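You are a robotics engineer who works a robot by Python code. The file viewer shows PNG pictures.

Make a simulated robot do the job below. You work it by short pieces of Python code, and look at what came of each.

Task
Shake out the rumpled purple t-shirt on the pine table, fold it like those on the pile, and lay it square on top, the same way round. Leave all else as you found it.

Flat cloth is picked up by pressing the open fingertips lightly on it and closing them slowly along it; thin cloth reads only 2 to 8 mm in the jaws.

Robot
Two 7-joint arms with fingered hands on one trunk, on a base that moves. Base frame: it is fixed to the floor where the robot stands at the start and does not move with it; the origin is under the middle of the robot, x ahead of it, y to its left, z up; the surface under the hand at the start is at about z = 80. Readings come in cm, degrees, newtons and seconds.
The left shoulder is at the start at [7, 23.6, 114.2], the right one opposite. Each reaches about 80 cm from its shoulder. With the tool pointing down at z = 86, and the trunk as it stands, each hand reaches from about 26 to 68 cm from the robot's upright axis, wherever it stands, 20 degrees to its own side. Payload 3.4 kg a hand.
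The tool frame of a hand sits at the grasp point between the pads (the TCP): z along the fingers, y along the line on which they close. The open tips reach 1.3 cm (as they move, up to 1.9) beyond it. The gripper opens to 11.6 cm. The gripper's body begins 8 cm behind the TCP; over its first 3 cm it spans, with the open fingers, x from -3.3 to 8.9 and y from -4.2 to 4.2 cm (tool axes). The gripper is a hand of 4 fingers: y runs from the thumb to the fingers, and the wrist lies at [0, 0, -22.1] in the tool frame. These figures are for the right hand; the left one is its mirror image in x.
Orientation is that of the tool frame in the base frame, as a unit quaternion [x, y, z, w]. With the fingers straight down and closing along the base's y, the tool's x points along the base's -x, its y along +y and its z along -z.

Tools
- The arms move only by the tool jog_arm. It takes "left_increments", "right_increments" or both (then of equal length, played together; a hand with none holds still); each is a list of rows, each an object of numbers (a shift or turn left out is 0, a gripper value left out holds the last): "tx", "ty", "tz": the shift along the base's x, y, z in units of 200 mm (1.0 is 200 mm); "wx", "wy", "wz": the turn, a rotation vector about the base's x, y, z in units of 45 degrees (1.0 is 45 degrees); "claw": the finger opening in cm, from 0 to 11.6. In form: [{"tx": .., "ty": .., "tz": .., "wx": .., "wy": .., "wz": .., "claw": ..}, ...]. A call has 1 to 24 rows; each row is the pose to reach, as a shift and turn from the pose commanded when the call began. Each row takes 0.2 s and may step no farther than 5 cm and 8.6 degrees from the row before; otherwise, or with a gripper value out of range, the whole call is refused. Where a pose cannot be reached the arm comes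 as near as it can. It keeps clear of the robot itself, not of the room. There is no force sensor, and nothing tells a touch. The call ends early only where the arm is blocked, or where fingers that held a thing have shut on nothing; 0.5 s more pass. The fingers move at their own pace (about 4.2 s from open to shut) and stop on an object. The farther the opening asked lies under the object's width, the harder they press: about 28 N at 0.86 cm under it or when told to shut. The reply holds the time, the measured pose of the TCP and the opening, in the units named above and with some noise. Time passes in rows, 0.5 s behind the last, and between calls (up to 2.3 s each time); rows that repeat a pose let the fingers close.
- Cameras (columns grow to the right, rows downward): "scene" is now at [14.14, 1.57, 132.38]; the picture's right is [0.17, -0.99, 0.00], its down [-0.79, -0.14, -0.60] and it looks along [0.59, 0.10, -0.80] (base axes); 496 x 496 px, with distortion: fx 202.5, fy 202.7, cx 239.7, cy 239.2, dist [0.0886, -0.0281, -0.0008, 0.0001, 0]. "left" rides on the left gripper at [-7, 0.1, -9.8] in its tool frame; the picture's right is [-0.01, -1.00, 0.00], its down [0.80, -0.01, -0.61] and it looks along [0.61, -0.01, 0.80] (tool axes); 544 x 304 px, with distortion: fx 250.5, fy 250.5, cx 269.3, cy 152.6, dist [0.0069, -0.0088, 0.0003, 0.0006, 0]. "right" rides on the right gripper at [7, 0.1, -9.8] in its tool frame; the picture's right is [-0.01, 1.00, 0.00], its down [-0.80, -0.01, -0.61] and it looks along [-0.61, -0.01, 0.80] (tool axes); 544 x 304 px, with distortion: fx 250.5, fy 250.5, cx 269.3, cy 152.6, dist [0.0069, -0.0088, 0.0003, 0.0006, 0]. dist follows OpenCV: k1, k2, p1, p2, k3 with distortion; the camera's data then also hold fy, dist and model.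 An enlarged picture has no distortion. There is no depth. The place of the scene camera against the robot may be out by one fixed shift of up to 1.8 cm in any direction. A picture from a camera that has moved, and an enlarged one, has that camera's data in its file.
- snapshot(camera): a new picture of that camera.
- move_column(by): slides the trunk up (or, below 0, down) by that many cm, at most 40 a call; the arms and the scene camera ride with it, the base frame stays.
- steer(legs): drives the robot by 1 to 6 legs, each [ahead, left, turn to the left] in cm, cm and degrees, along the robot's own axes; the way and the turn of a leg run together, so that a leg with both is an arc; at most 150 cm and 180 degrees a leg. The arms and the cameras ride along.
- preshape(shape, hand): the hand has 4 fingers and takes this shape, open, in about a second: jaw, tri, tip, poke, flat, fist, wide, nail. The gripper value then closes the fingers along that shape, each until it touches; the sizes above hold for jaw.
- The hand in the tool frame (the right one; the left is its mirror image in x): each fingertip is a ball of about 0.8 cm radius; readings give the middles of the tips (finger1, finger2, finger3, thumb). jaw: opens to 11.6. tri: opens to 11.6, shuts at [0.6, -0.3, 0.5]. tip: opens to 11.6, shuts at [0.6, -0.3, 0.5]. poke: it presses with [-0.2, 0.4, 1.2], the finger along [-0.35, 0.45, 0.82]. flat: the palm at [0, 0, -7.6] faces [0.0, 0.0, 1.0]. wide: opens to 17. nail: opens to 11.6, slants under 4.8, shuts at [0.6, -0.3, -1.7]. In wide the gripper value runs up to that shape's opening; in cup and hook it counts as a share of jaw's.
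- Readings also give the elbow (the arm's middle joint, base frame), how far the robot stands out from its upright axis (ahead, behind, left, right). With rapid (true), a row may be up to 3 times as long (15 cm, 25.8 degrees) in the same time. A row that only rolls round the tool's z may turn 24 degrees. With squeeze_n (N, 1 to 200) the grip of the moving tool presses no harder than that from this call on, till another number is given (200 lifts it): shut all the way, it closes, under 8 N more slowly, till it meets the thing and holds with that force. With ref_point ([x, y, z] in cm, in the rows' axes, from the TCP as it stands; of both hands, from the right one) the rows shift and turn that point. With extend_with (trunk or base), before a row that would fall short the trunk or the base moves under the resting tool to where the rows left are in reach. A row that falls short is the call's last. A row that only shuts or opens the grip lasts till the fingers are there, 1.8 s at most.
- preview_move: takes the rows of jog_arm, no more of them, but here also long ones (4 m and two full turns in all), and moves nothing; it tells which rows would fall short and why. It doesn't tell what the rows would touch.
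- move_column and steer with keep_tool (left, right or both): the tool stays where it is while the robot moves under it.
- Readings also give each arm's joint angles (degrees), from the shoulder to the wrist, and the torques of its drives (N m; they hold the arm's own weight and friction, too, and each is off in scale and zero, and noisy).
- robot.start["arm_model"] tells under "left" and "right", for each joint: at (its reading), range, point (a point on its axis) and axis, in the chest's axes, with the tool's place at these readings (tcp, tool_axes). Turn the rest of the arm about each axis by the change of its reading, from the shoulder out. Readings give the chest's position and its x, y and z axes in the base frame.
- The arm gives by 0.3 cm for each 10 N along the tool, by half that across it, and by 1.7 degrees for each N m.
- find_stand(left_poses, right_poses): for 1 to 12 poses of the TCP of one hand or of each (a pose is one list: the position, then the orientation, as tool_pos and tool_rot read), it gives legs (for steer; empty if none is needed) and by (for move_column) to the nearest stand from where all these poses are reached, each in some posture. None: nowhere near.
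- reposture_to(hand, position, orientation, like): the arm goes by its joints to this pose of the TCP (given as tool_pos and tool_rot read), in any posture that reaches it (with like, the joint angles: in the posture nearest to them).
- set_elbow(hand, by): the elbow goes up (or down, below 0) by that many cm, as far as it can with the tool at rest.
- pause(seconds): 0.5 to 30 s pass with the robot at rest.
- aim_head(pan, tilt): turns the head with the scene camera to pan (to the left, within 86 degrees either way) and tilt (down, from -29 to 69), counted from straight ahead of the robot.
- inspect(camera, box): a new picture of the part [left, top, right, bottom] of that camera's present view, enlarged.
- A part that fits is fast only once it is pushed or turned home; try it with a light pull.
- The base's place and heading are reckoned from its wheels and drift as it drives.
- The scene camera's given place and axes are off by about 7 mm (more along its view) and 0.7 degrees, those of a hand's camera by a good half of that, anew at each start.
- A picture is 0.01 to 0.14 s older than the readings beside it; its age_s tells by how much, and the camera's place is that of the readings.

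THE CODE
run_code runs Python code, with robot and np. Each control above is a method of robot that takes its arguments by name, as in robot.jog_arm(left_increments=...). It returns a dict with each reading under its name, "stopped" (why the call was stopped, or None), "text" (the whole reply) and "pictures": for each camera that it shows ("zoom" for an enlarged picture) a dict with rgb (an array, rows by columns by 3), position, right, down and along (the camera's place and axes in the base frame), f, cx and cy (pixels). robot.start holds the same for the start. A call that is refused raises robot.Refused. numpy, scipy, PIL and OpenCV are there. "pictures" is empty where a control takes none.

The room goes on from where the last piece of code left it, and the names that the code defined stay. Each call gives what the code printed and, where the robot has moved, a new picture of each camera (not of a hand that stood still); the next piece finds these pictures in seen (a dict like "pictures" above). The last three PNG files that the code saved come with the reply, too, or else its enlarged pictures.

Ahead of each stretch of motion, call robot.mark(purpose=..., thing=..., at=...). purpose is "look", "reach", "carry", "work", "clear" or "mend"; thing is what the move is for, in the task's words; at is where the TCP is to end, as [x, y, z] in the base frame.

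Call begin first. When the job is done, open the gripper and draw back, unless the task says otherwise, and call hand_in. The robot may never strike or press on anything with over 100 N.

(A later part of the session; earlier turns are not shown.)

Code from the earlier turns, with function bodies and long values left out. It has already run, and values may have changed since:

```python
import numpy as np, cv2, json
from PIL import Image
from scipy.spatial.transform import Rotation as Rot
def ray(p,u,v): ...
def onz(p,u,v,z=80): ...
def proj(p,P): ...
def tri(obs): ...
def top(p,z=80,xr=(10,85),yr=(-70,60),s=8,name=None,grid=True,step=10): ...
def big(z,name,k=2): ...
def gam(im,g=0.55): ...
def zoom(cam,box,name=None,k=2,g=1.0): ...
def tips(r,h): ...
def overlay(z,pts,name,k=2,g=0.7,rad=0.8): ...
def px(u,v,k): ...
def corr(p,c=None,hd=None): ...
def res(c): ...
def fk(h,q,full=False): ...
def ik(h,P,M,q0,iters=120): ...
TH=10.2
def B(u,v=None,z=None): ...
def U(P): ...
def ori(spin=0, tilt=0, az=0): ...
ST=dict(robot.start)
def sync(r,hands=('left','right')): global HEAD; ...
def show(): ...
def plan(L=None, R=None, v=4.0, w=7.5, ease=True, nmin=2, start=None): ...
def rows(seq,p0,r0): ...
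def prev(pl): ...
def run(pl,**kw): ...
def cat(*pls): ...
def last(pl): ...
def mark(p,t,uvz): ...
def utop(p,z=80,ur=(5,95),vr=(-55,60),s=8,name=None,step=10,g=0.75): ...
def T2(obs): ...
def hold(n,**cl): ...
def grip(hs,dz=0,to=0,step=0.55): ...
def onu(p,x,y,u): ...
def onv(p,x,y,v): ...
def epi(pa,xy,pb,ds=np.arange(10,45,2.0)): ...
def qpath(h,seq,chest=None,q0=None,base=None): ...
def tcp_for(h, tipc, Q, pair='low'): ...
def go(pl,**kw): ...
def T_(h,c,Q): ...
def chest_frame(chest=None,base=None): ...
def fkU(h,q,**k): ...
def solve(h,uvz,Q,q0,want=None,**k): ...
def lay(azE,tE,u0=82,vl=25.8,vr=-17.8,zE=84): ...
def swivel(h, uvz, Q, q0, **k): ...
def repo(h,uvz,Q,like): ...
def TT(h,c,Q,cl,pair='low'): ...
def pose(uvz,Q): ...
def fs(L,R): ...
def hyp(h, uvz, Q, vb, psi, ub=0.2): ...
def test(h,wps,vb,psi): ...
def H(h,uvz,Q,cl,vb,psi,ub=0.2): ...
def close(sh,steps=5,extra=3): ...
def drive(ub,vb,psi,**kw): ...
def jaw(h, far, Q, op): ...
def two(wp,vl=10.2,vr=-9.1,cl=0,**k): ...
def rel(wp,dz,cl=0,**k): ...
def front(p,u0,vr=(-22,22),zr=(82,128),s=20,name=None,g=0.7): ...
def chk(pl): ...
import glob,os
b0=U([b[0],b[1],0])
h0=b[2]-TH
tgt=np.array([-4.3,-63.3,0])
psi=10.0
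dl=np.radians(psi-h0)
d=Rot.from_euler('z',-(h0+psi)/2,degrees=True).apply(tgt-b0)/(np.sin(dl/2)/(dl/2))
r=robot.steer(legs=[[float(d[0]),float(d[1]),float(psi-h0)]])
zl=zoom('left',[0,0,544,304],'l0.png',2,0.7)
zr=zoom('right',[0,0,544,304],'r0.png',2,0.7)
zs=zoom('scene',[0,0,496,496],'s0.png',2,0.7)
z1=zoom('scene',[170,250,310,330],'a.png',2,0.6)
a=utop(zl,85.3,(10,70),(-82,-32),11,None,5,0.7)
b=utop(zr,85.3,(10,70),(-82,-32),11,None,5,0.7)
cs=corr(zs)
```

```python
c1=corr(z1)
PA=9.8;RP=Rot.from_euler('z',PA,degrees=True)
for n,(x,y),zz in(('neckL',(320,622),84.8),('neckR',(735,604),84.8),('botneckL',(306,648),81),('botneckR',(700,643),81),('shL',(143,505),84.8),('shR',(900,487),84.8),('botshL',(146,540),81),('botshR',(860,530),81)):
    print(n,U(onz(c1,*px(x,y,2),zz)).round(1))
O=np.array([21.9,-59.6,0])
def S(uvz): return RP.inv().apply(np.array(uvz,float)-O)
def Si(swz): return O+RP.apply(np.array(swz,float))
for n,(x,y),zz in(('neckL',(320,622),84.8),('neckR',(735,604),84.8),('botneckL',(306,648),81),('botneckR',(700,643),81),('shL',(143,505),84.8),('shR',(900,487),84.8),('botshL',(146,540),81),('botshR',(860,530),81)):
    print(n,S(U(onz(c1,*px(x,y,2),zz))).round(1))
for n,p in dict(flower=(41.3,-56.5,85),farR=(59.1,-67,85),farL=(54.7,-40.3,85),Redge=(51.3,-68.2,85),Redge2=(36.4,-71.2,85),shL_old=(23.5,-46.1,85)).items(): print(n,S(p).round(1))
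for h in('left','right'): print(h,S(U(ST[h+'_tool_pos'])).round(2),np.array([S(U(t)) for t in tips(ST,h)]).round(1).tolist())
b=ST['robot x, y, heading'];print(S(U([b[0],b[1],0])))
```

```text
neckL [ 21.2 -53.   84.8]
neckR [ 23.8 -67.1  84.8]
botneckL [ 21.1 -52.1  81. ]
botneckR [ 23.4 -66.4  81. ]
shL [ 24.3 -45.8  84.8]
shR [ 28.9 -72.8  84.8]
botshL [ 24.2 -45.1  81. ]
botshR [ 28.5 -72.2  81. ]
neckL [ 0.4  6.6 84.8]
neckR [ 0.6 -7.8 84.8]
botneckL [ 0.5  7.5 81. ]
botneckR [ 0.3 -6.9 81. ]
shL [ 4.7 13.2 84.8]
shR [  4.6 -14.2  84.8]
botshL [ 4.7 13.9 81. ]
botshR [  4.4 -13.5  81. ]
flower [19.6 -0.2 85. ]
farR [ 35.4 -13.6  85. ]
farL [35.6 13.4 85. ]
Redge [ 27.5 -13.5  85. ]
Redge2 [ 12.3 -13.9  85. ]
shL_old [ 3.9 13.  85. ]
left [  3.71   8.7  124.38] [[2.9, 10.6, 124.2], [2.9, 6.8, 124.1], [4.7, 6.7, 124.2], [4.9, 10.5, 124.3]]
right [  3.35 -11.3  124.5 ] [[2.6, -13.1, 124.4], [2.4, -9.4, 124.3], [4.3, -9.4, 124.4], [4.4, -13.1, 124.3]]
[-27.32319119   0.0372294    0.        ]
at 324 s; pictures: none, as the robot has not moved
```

```python
def twoP(wp,w0=-0.1,hw=10.0,cl=0,**k):
    def one(a,sg):
        s,z,t=a[:3]; w=a[3] if len(a)>3 and a[3] is not None else w0; c=a[4] if len(a)>4 else cl
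        return (Si((s,w+sg*hw,z)),ori(90+PA,t,PA),c)
    return plan(L=[one(a,1) for a in wp],R=[one(a,-1) for a in wp],**k)
p1=twoP([(0.8,122.8,0,-0.5),(-0.3,120.8,0),(1.5,118.3,0),(5,115.7,0),(9,112.3,0),(13.5,108,0)],v=1.9)
p2=twoP([(19,102.5,0),(25,96.5,0),(29,92.3,0),(30.6,90.2,0),(34,90.5,0)],start=last(p1),v=2.2)
print(len(p1['left']),chk(cat(p1,p2)))
print([S(U(x[0])).round(1).tolist() for x in p1['left']])
```

```text
15 every row is in reach 
[[2.9, 8.9, 124.2], [1.7, 9.2, 123.5], [0.4, 9.6, 122.4], [-0.3, 9.9, 120.7], [0.7, 9.9, 119.1], [2.0, 9.9, 117.8], [3.5, 9.9, 116.7], [5.1, 9.9, 115.6], [6.5, 9.9, 114.5], [7.9, 9.9, 113.3], [9.3, 9.9, 112.0], [10.6, 9.9, 110.8], [12.0, 9.9, 109.5], [13.0, 9.9, 108.5], [13.5, 9.9, 108.0]]
at 324 s; pictures: scene
```

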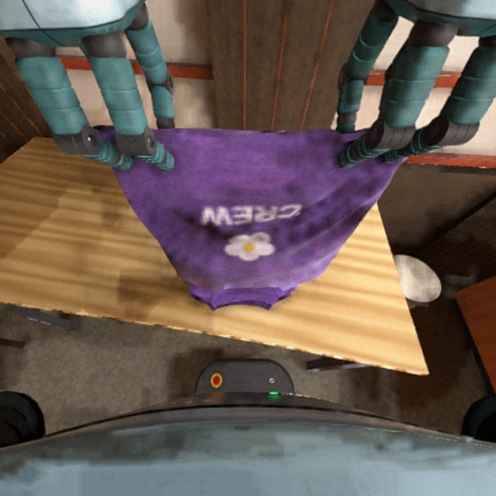

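```python
mark('carry','folded t-shirt',Si((30.6,-10.1,90.2)))
print(go(p1));show()
def ptop(p,z=86,sr=(-8,44),wr=(-22,22),s=16,name=None,step=5,g=0.7):
    q=dict(p)
    q['position']=S(U(p['position']))
    for k in('right','down','along'):q[k]=RP.inv().apply(U(p[k]))
    q['rgb']=gam(p['rgb'],g)
    return top(q,z,sr,wr,s,name,True,step)
z1=zoom('scene',[160,170,330,330],'a.png',2,0.6)
zl=zoom('left',[0,0,544,304],'l0.png',2,0.7)
zr=zoom('right',[0,0,544,304],'r0.png',2,0.7)
```

```text
True
left uvz [ 33.5 -47.5 107.9] z [ 0.  0. -1.] y [-0.99 -0.17 -0.  ] gap 1.71 q [121, 38, -103, 111, -66, 88, 71] tq [10.37, 0.3, 5.3, -1.52, -0.34, -0.04, 0.12] elb [ 16. -22. 130.]
right uvz [ 36.9 -67.2 108. ] z [-0. -0. -1.] y [-0.99 -0.17  0.  ] gap 1.68 q [123, 34, -106, 108, -64, 85, 68] tq [9.78, -0.87, 5.84, -2.82, -0.1, 0.09, 0.06] elb [ 28. -96. 131.]
t 327.5 base uv [ -5.  -64.2] hd 8.3 chest z 119.05 stopped None
at 331 s; pictures: scene, right, left, a.png, l0.png, r0.png
```

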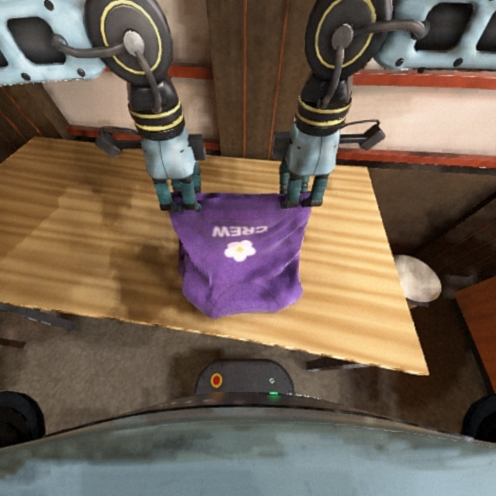

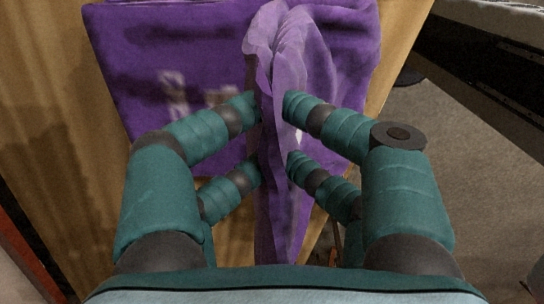

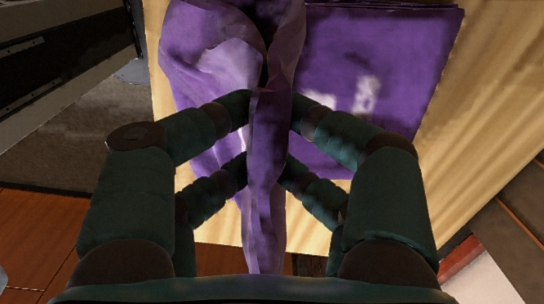

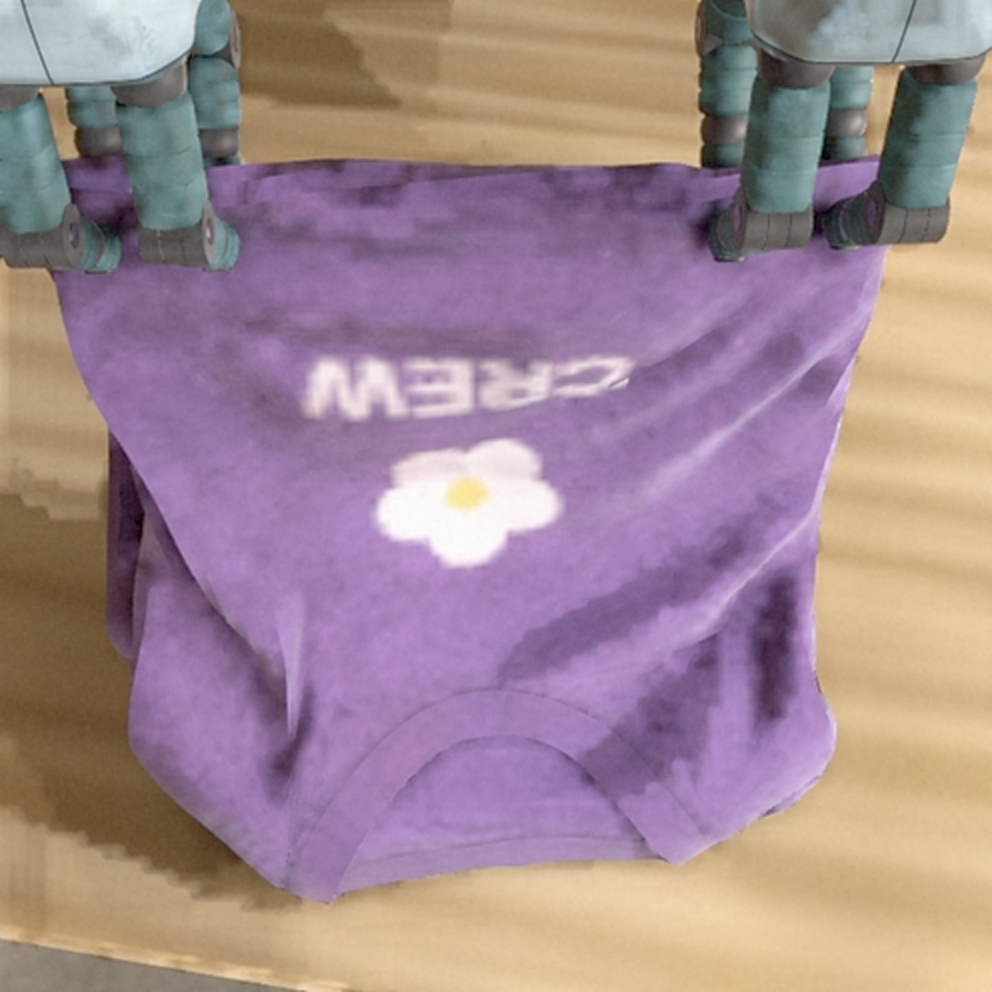

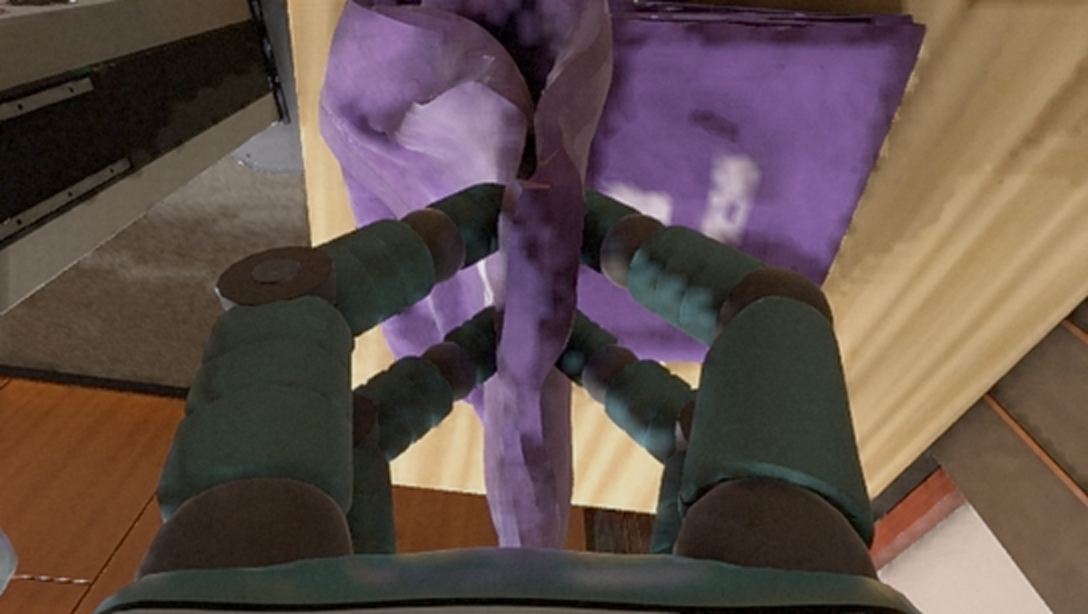

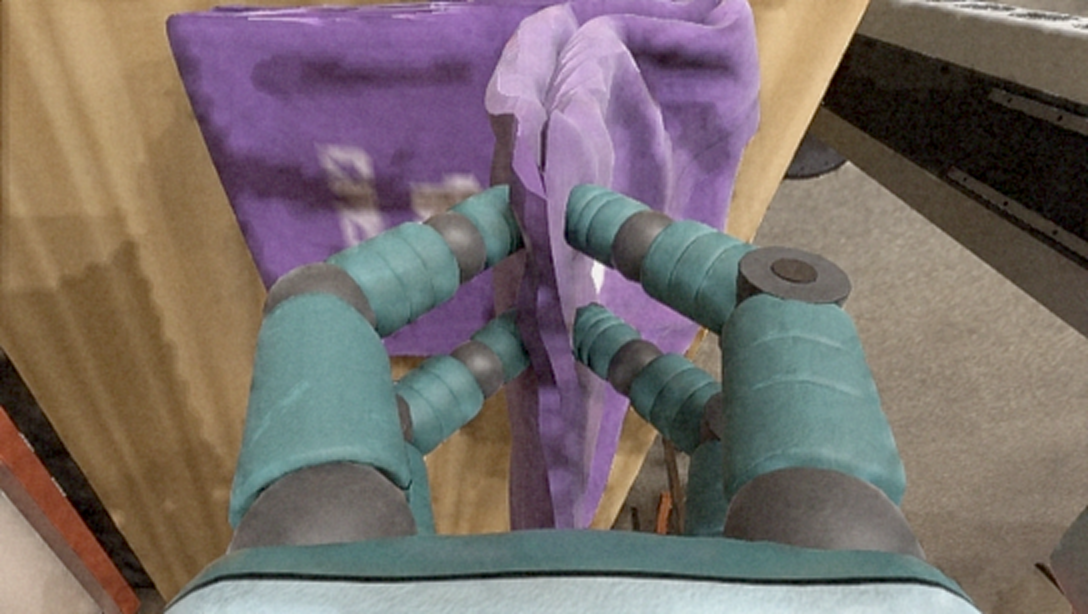

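```python
c1=corr(z1)
for n,(x,y) in dict(neckL=(327,903),neckR=(678,864),shL=(130,748),shR=(833,765),colfront=(490,735),hemL=(115,650)).items():
    print(n,[S(U(onz(c1,*px(x,y,2),z))).round(1).tolist() for z in(85,87,89)])
print('tri neckR?', )
ptop(c1,87,name='t.png');
a=ptop(zl,87,s=12);b=ptop(zr,87,s=12);Image.fromarray(np.hstack([a,b])).save('h.png')
```

```text
neckL [[-2.3, 6.3, 85.0], [-2.8, 6.1, 87.0], [-3.2, 5.9, 89.0]]
neckR [[-1.2, -8.0, 85.0], [-1.7, -7.7, 87.0], [-2.2, -7.3, 89.0]]
shL [[4.3, 15.1, 85.0], [3.6, 14.5, 87.0], [2.9, 13.9, 89.0]]
shR [[2.7, -15.1, 85.0], [2.1, -14.5, 87.0], [1.4, -13.9, 89.0]]
colfront [[4.5, -0.5, 85.0], [3.7, -0.5, 87.0], [3.0, -0.4, 89.0]]
hemL [[8.9, 16.3, 85.0], [8.0, 15.7, 87.0], [7.1, 15.1, 89.0]]
tri neckR?
at 331 s; pictures: t.png, h.png
```

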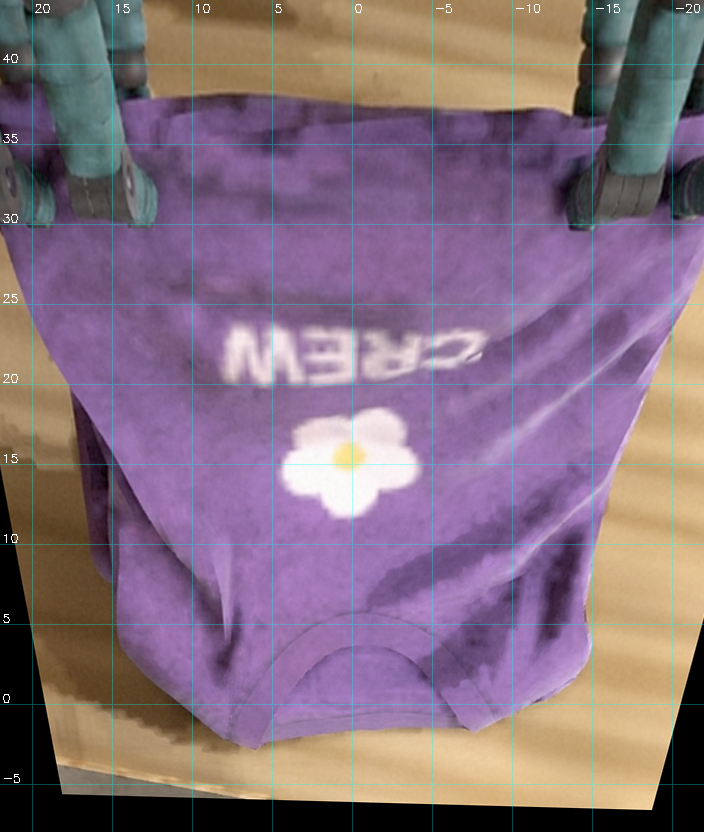

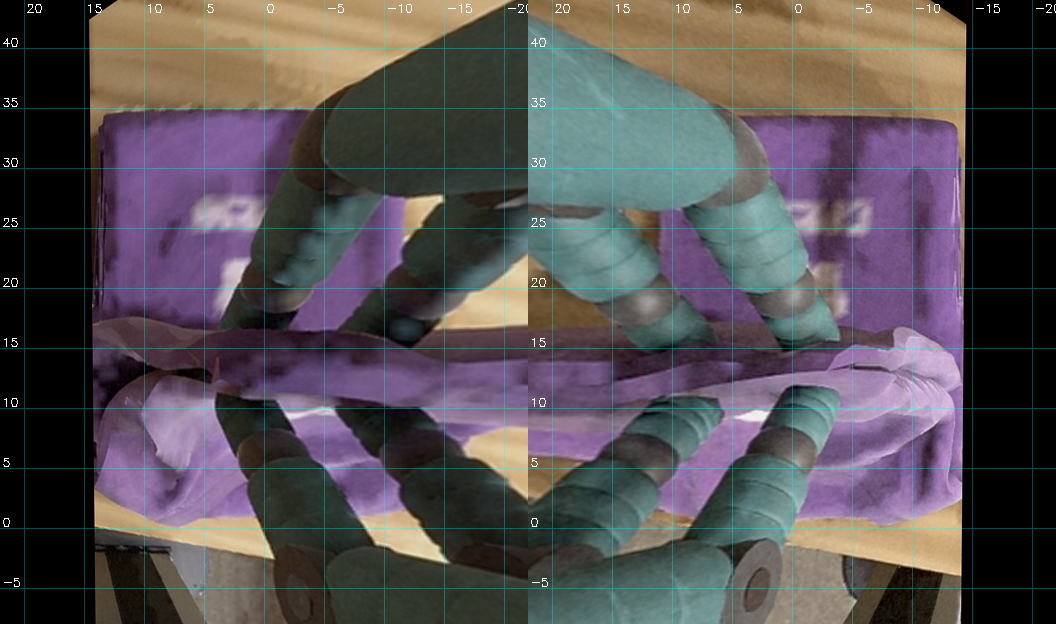

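```python
p2=twoP([(17.5,107,0),(22.8,102.6,0),(27,97.8,0)],w0=-0.3,v=1.9)
print(go(p2));show()
z1=zoom('scene',[170,170,320,320],'a.png',2,0.6)
zl=zoom('left',[0,0,544,304],None,2,0.7)
zr=zoom('right',[0,0,544,304],None,2,0.7)
c1=corr(z1);ptop(c1,87,name='t.png');
Image.fromarray(np.vstack([cv2.resize(gam(z['rgb'],0.7),None,fx=2,fy=2,interpolation=cv2.INTER_CUBIC) for z in(zl,zr)])).save('h.png')
```

```text
True
left uvz [ 46.8 -45.4  97.8] z [ 0.  0. -1.] y [-0.99 -0.17 -0.  ] gap 1.71 q [105, 24, -110, 78, -74, 80, 52] tq [13.48, 1.32, 5.38, -1.01, -0.4, -0.11, 0.16] elb [ 22. -27. 125.]
right uvz [ 50.2 -65.1  97.7] z [-0. -0. -1.] y [-0.99 -0.17  0.  ] gap 1.68 q [106, 19, -113, 74, -71, 78, 48] tq [13.54, 0.43, 5.76, -2.04, -0.12, 0.01, 0.06] elb [ 32. -89. 125.]
t 337.0 base uv [ -5.  -64.2] hd 8.3 chest z 119.05 stopped None
at 338 s; pictures: scene, right, left, a.png, t.png, h.png
```

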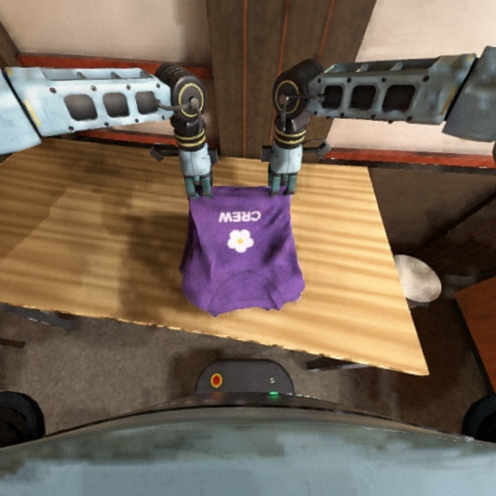

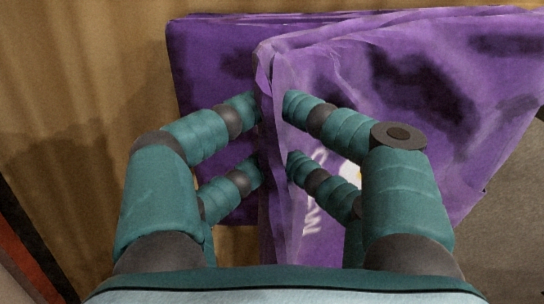

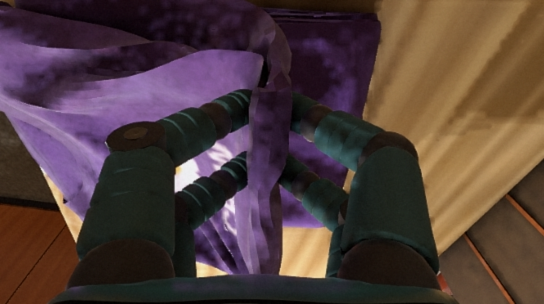

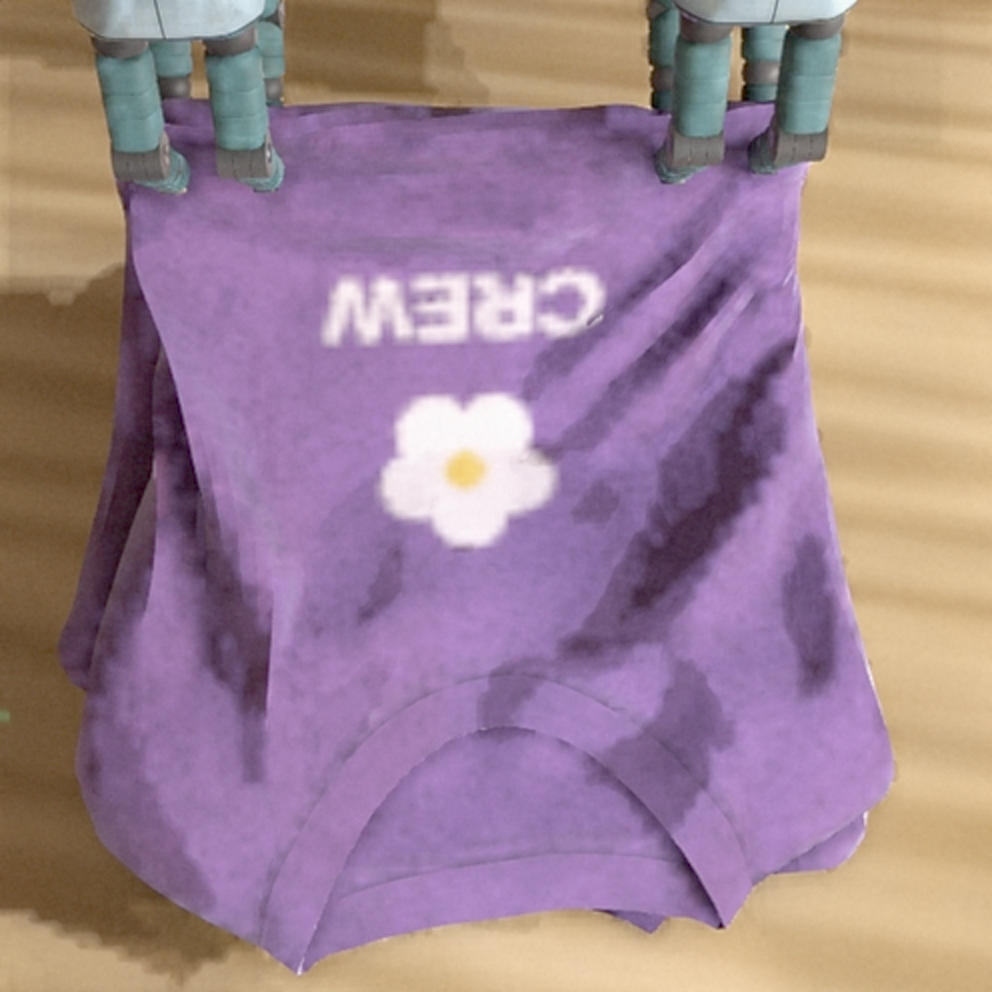

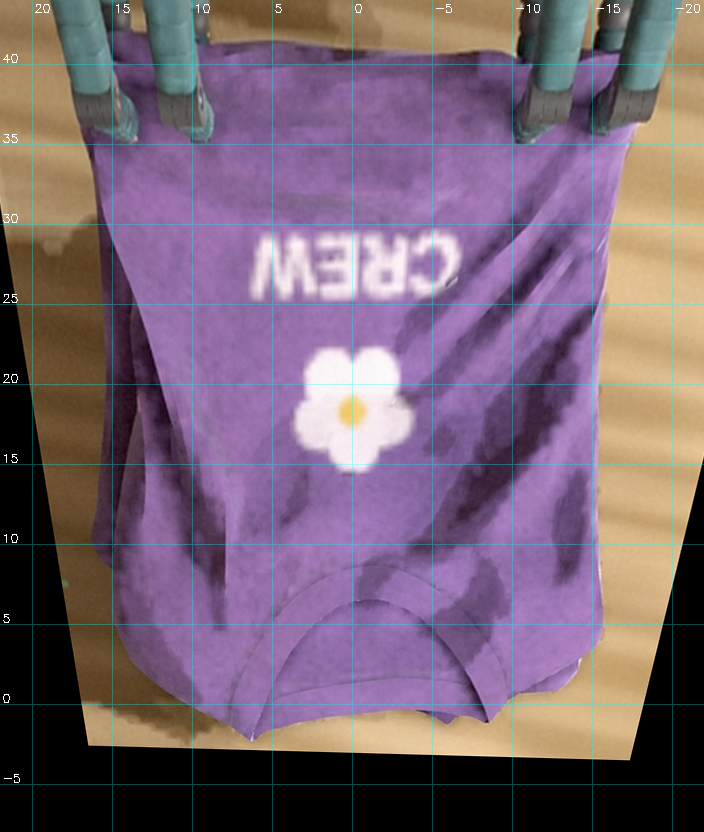

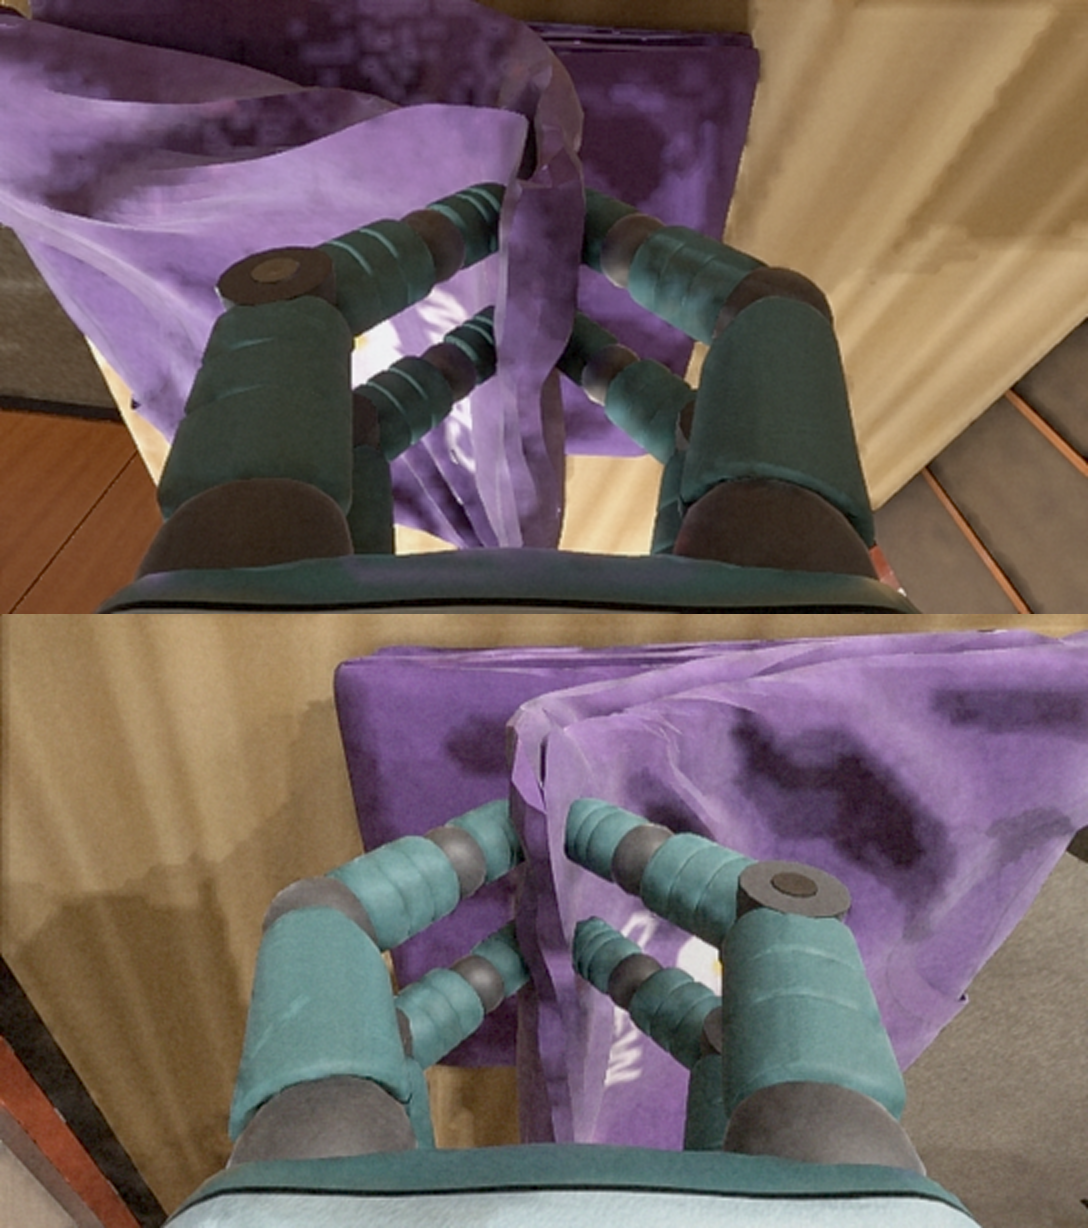

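```python
def TS(obs):
    X,e=tri(obs);return S(U(X)).round(2),e
print('neckR',TS([(c1,*px(722,929,2)),(zl,*px(132,407,2))]))
print('neckL',TS([(c1,*px(300,974,2)),(zr,*px(968,386,2))]))
print('flower',TS([(c1,*px(465,468,2)),(zl,*px(357,342,2)),(zr,*px(720,352,2))]))
for z in(84.5,85.5):
    print(z,'farL',S(U(onz(zl,*px(757,50,2),z))).round(1),'farR(l)',S(U(onz(zl,*px(655,455,2),z))).round(1),'farR',S(U(onz(zr,*px(336,50,2),z))).round(1),'far edge(r)',S(U(onz(zr,*px(400,390,2),z))).round(1))
for n,(x,y) in dict(shL=(85,820),shR=(893,785),hemL=(60,660),under=(862,850),pileneck=(655,932)).items():
    print(n,[S(U(onz(c1,*px(x,y,2),z))).round(1).tolist() for z in(81,85,87,89)])
```

```text
neckR (array([-0.53, -8.91, 84.76]), [0.07, 0.07])
neckL (array([-1.48,  6.81, 84.34]), [0.27, 0.27])
flower (array([17.68,  0.13, 88.3 ]), [0.13, 0.02, 0.14])
84.5 farL [36.  13.1 84.5] farR(l) [ 35.9 -14.2  84.5] farR [ 35.6 -13.4  84.5] far edge(r) [36.6  6.9 84.5]
85.5 farL [35.6 13.3 85.5] farR(l) [ 35.5 -12.9  85.5] farR [ 35.2 -13.6  85.5] far edge(r) [36.1  5.9 85.5]
shL [[5.5, 16.1, 81.0], [4.1, 14.9, 85.0], [3.4, 14.4, 87.0], [2.7, 13.8, 89.0]]
shR [[6.0, -17.4, 81.0], [4.6, -16.1, 85.0], [3.9, -15.4, 87.0], [3.2, -14.8, 89.0]]
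hemL [[12.7, 18.1, 81.0], [10.8, 16.8, 85.0], [9.8, 16.2, 87.0], [8.9, 15.5, 89.0]]
under [[3.3, -15.6, 81.0], [2.1, -14.4, 85.0], [1.5, -13.8, 87.0], [0.9, -13.2, 89.0]]
pileneck [[0.3, -6.9, 81.0], [-0.7, -6.4, 85.0], [-1.2, -6.1, 87.0], [-1.7, -5.8, 89.0]]
at 338 s; pictures: none, as the robot has not moved
```

```python
Qv=ori(90+PA,0,PA)
wp=[(29.8,94.6),(31.6,91.7),(32.4,89.6)]
p3=plan(L=[(Si((s+d,9.8,z)),Qv,0) for (s,z),d in zip(wp,(0.1,0.2,0.25))],R=[(Si((s-d,-10.2,z)),Qv,0) for (s,z),d in zip(wp,(0.1,0.2,0.25))],v=1.8)
print(go(p3));show()
z1=zoom('scene',[170,170,320,320],'a.png',2,0.6)
zl=zoom('left',[0,0,544,304],None,2,0.7)
zr=zoom('right',[0,0,544,304],None,2,0.7)
c1=corr(z1);ptop(c1,87,name='t.png');
Image.fromarray(np.vstack([cv2.resize(gam(z['rgb'],0.7),None,fx=2,fy=2,interpolation=cv2.INTER_CUBIC) for z in(zl,zr)])).save('h.png')
```

```text
True
left uvz [ 52.4 -44.4  89.6] z [ 0.  0. -1.] y [-0.99 -0.17 -0.  ] gap 1.71 q [92, 13, -111, 52, -76, 75, 39] tq [15.0, 1.44, 4.17, -0.91, -0.45, -0.21, 0.15] elb [ 25. -33. 119.]
right uvz [ 55.3 -64.1  89.6] z [ 0. -0. -1.] y [-0.99 -0.17 -0.  ] gap 1.68 q [93, 8, -114, 49, -72, 74, 37] tq [14.72, 0.17, 4.12, -2.03, -0.16, -0.01, 0.05] elb [ 33. -84. 119.]
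t 340.1 base uv [ -5.  -64.2] hd 8.3 chest z 119.05 stopped None
at 343 s; pictures: scene, right, left, a.png, t.png, h.png
```

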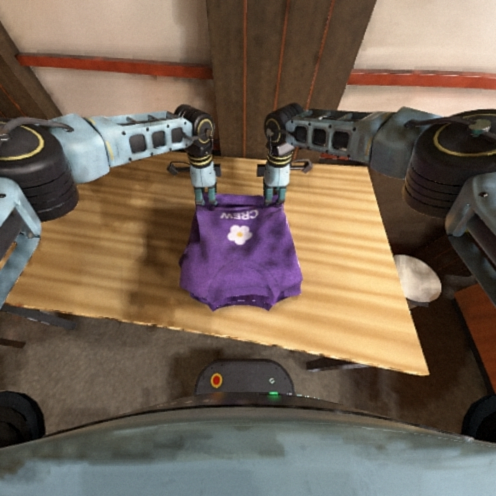

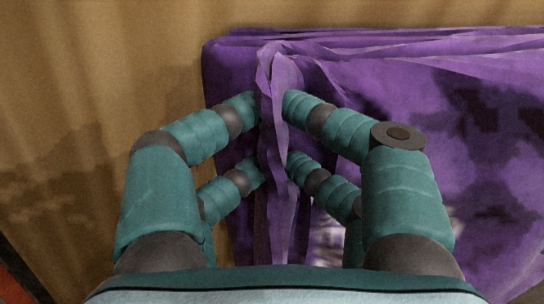

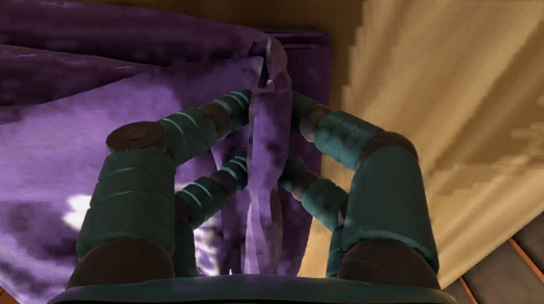

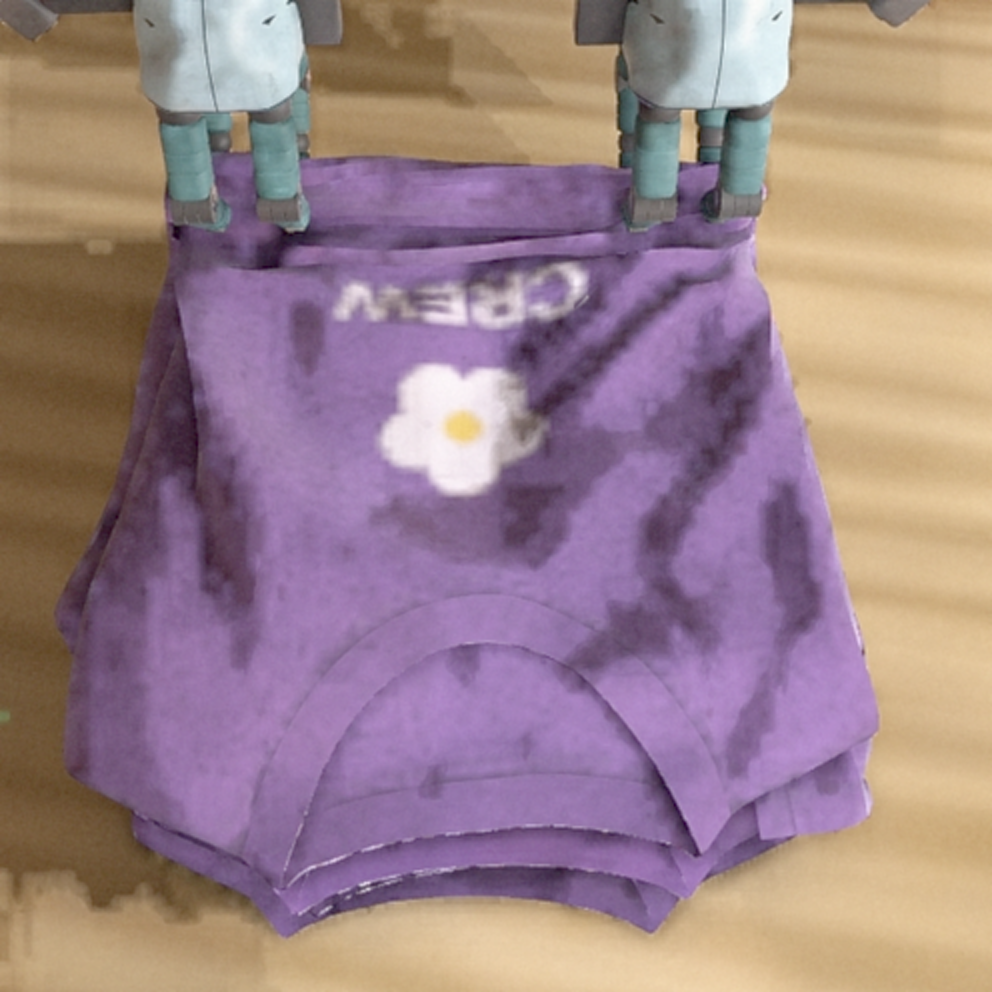

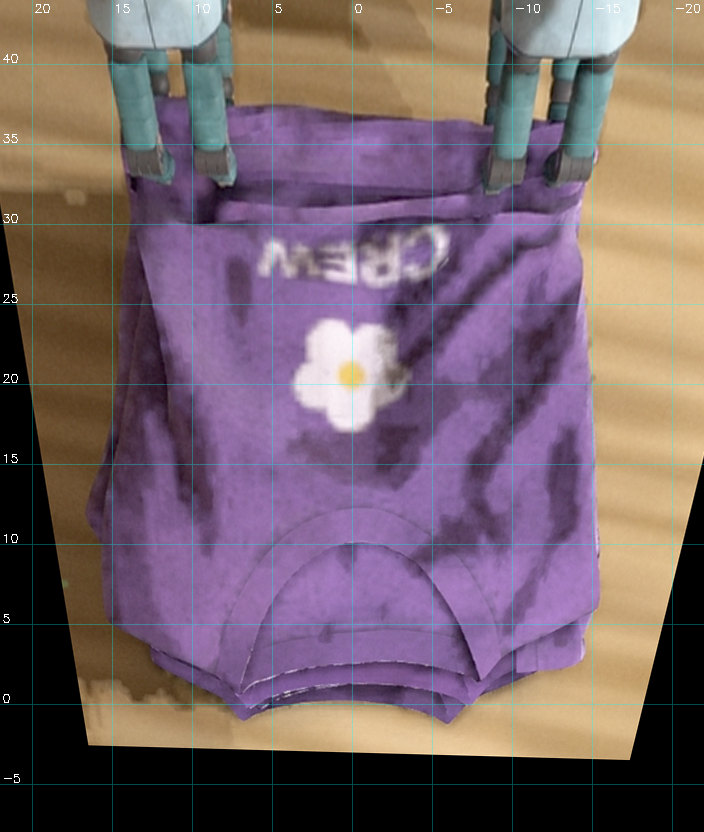

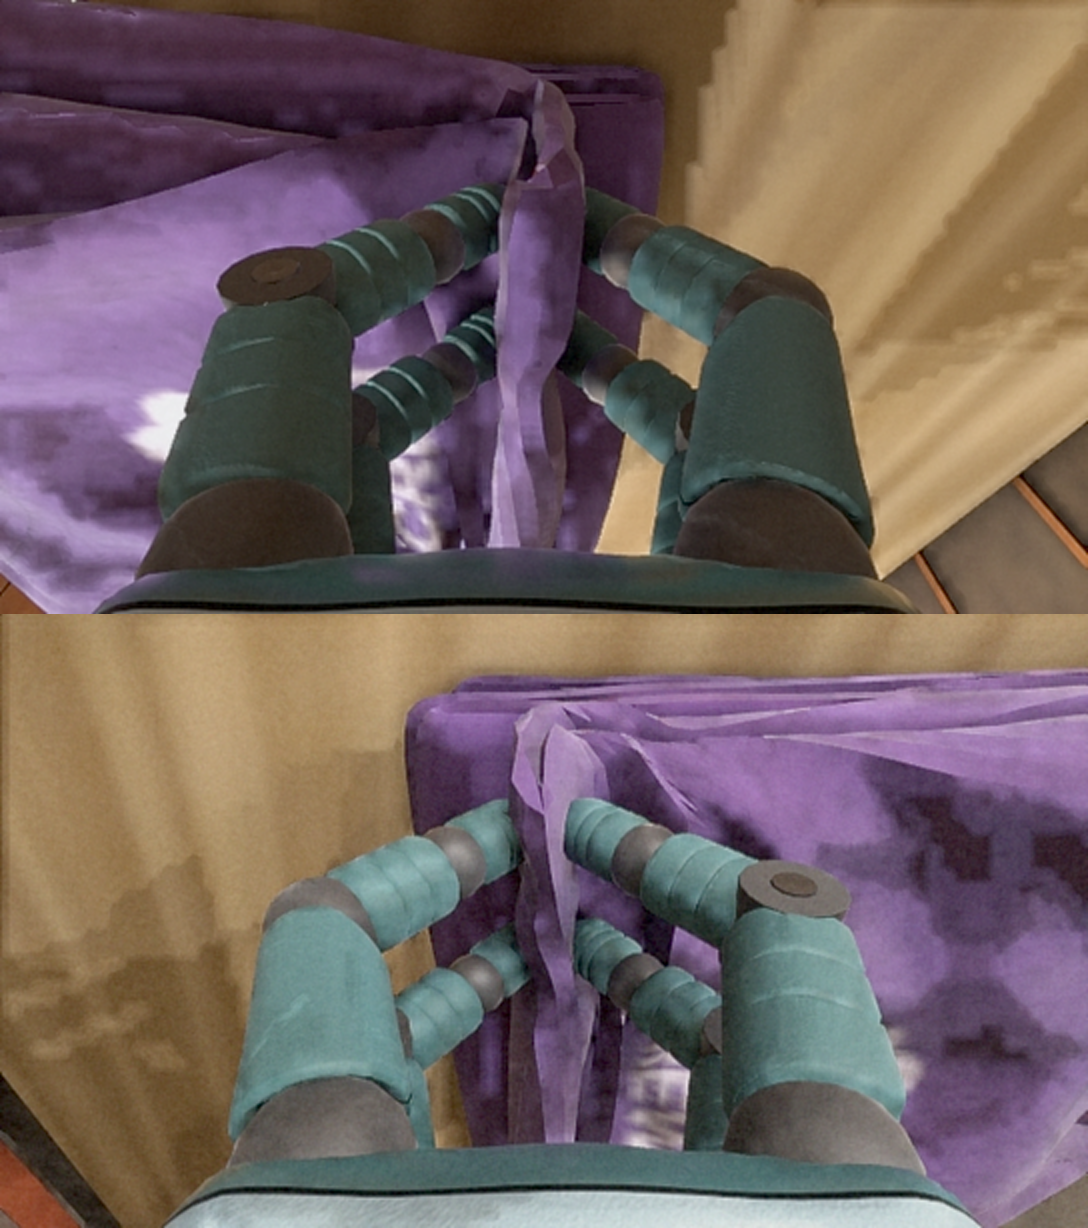

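```python
mark('clear','folded t-shirt',Si((34.6,-10.2,90.2)))
pl={}
for h,w,d in(('left',9.8,0.25),('right',-10.2,-0.25)):
    s=[]
    for i in range(1,11):
        f=i/10;g=max(0,(i-1)/9)
        s.append((B(Si((32.4+d+2.2*g,w,89.6+0.6*g))),ori(90+PA,6*g,PA),min(5.6,1.0+4.6*f)))
    pl[h]=s
print(go(pl));show()
z1=zoom('scene',[170,170,320,320],'a.png',2,0.6)
zl=zoom('left',[0,0,544,304],None,2,0.7)
zr=zoom('right',[0,0,544,304],None,2,0.7)
c1=corr(z1);ptop(c1,87.5,name='t.png');
Image.fromarray(np.vstack([cv2.resize(gam(z['rgb'],0.7),None,fx=2,fy=2,interpolation=cv2.INTER_CUBIC) for z in(zl,zr)])).save('h.png')
```

```text
True
left uvz [ 54.6 -44.   90.2] z [ 0.1   0.02 -0.99] y [-0.98 -0.17 -0.11] gap 5.57 q [93, 13, -112, 54, -79, 70, 41] tq [14.8, 0.31, 4.17, -0.81, -0.35, -0.19, 0.09] elb [ 25. -32. 119.]
right uvz [ 57.5 -63.7  90.2] z [ 0.1   0.02 -0.99] y [-0.98 -0.17 -0.11] gap 5.52 q [94, 8, -114, 50, -75, 70, 38] tq [14.28, -0.7, 4.61, -2.48, -0.09, -0.08, 0.06] elb [ 32. -84. 120.]
t 346.5 base uv [ -5.  -64.2] hd 8.3 chest z 119.05 stopped None
at 347 s; pictures: scene, right, left, a.png, t.png, h.png
```

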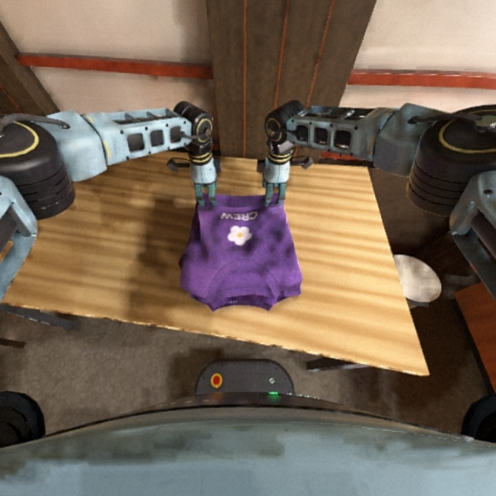

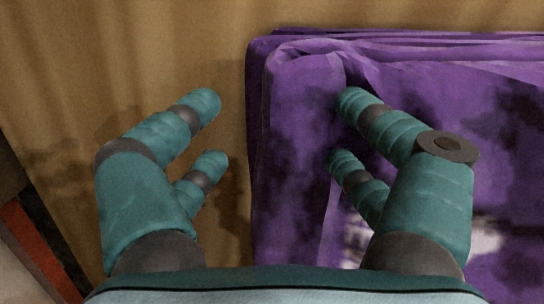

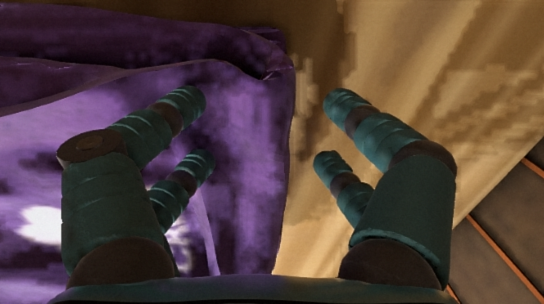

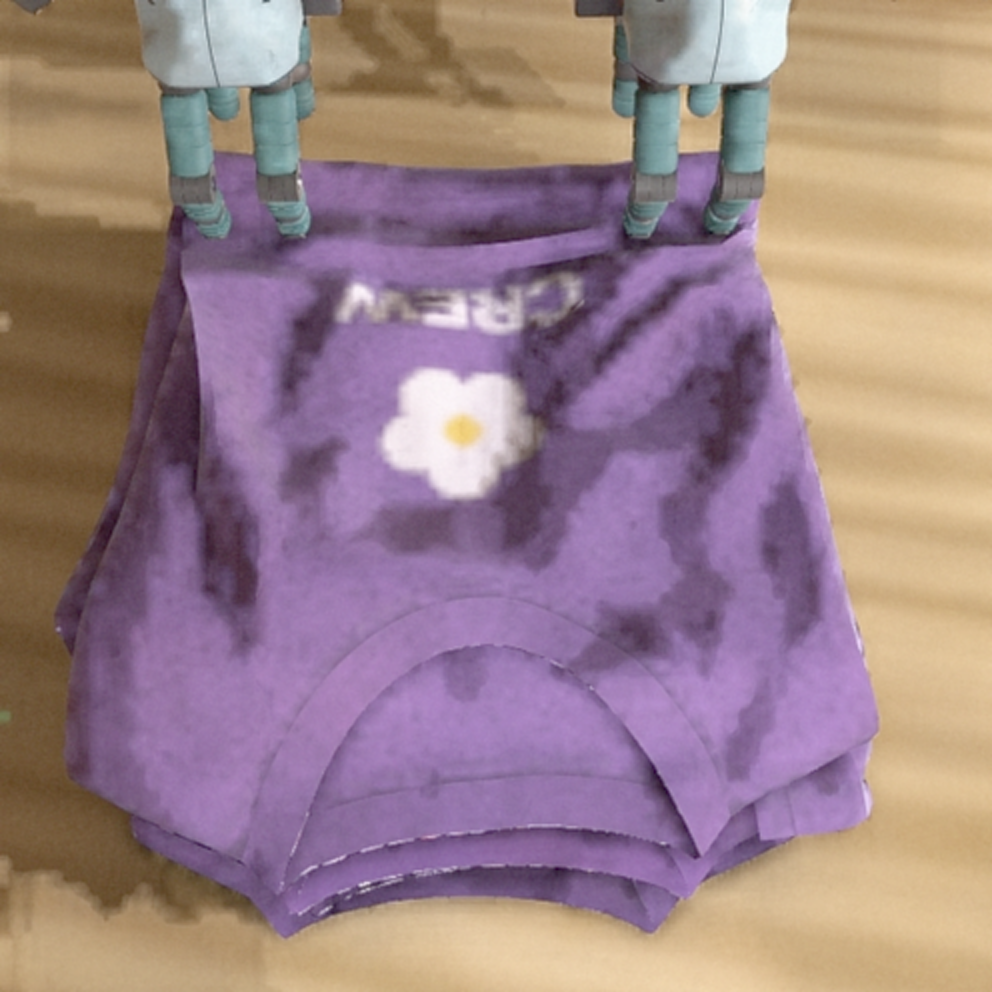

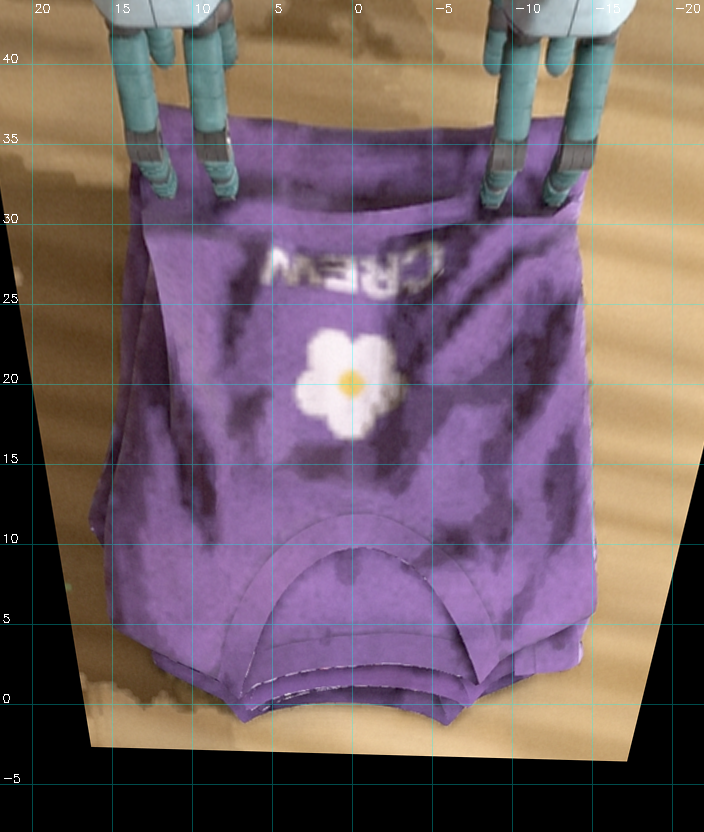

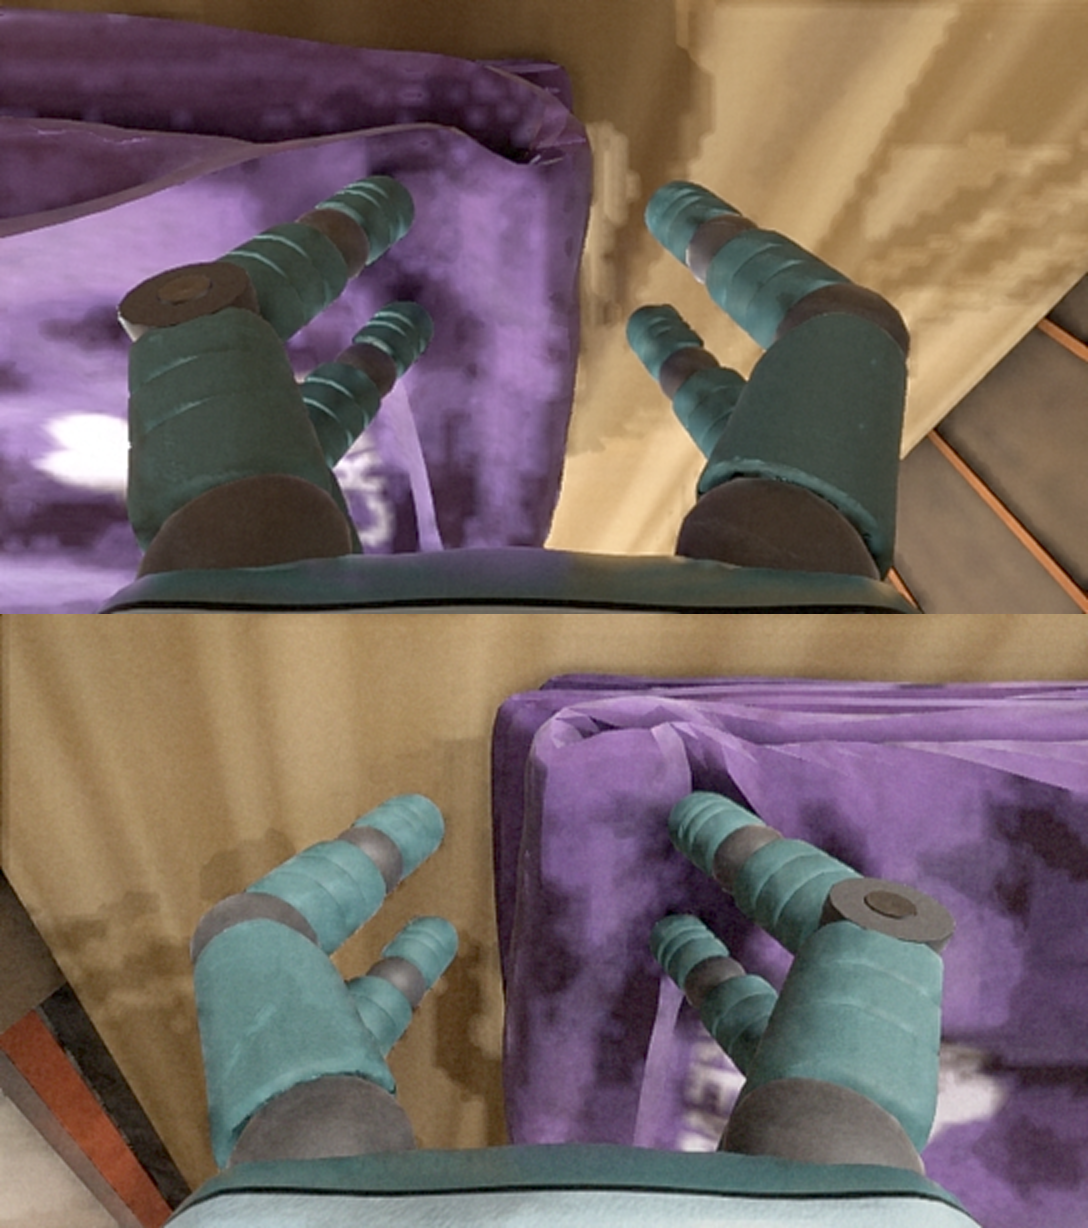

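```python
mark('clear','folded t-shirt',Si((20,-21,99)))
def PP(s,w,z,t,c): return (Si((s,w,z)),ori(90+PA,t,PA),c)
pl=plan(L=[PP(34.2,10.3,94.5,6,6.5),PP(29,15,98.5,3,9),PP(20,21,99,0,11.6)],R=[PP(33.8,-10.7,94.5,6,6.5),PP(29,-15,98.5,3,9),PP(20,-21,99,0,11.6)],v=3)
print(go(pl));show()
z1=zoom('scene',[170,180,320,330],'a.png',2,0.7)
zl=zoom('left',[0,0,544,304],None,2,0.7)
zr=zoom('right',[0,0,544,304],None,2,0.7)
c1=corr(z1);ptop(c1,87.5,name='t.png');
Image.fromarray(np.vstack([cv2.resize(gam(z['rgb'],0.6),None,fx=2,fy=2,interpolation=cv2.INTER_CUBIC) for z in(zl,zr)])).save('h.png')
```

```text
True
left uvz [ 38.  -35.5  99. ] z [ 0. -0. -1.] y [-0.99 -0.17 -0.  ] gap 11.59 q [113, 52, -113, 106, -78, 81, 52] tq [10.17, -0.76, 5.95, -0.7, -0.21, 0.02, 0.05] elb [ 13. -18. 125.]
right uvz [ 45.1 -76.8  99. ] z [ 0.01 -0.   -1.  ] y [-0.99 -0.17 -0.01] gap 11.59 q [115, 46, -117, 102, -75, 78, 50] tq [10.55, -2.3, 6.36, -2.08, 0.08, 0.17, 0.04] elb [  27. -101.  127.]
t 349.1 base uv [ -5.  -64.2] hd 8.3 chest z 118.98 stopped None
at 349 s; pictures: scene, right, left, a.png, t.png, h.png
```

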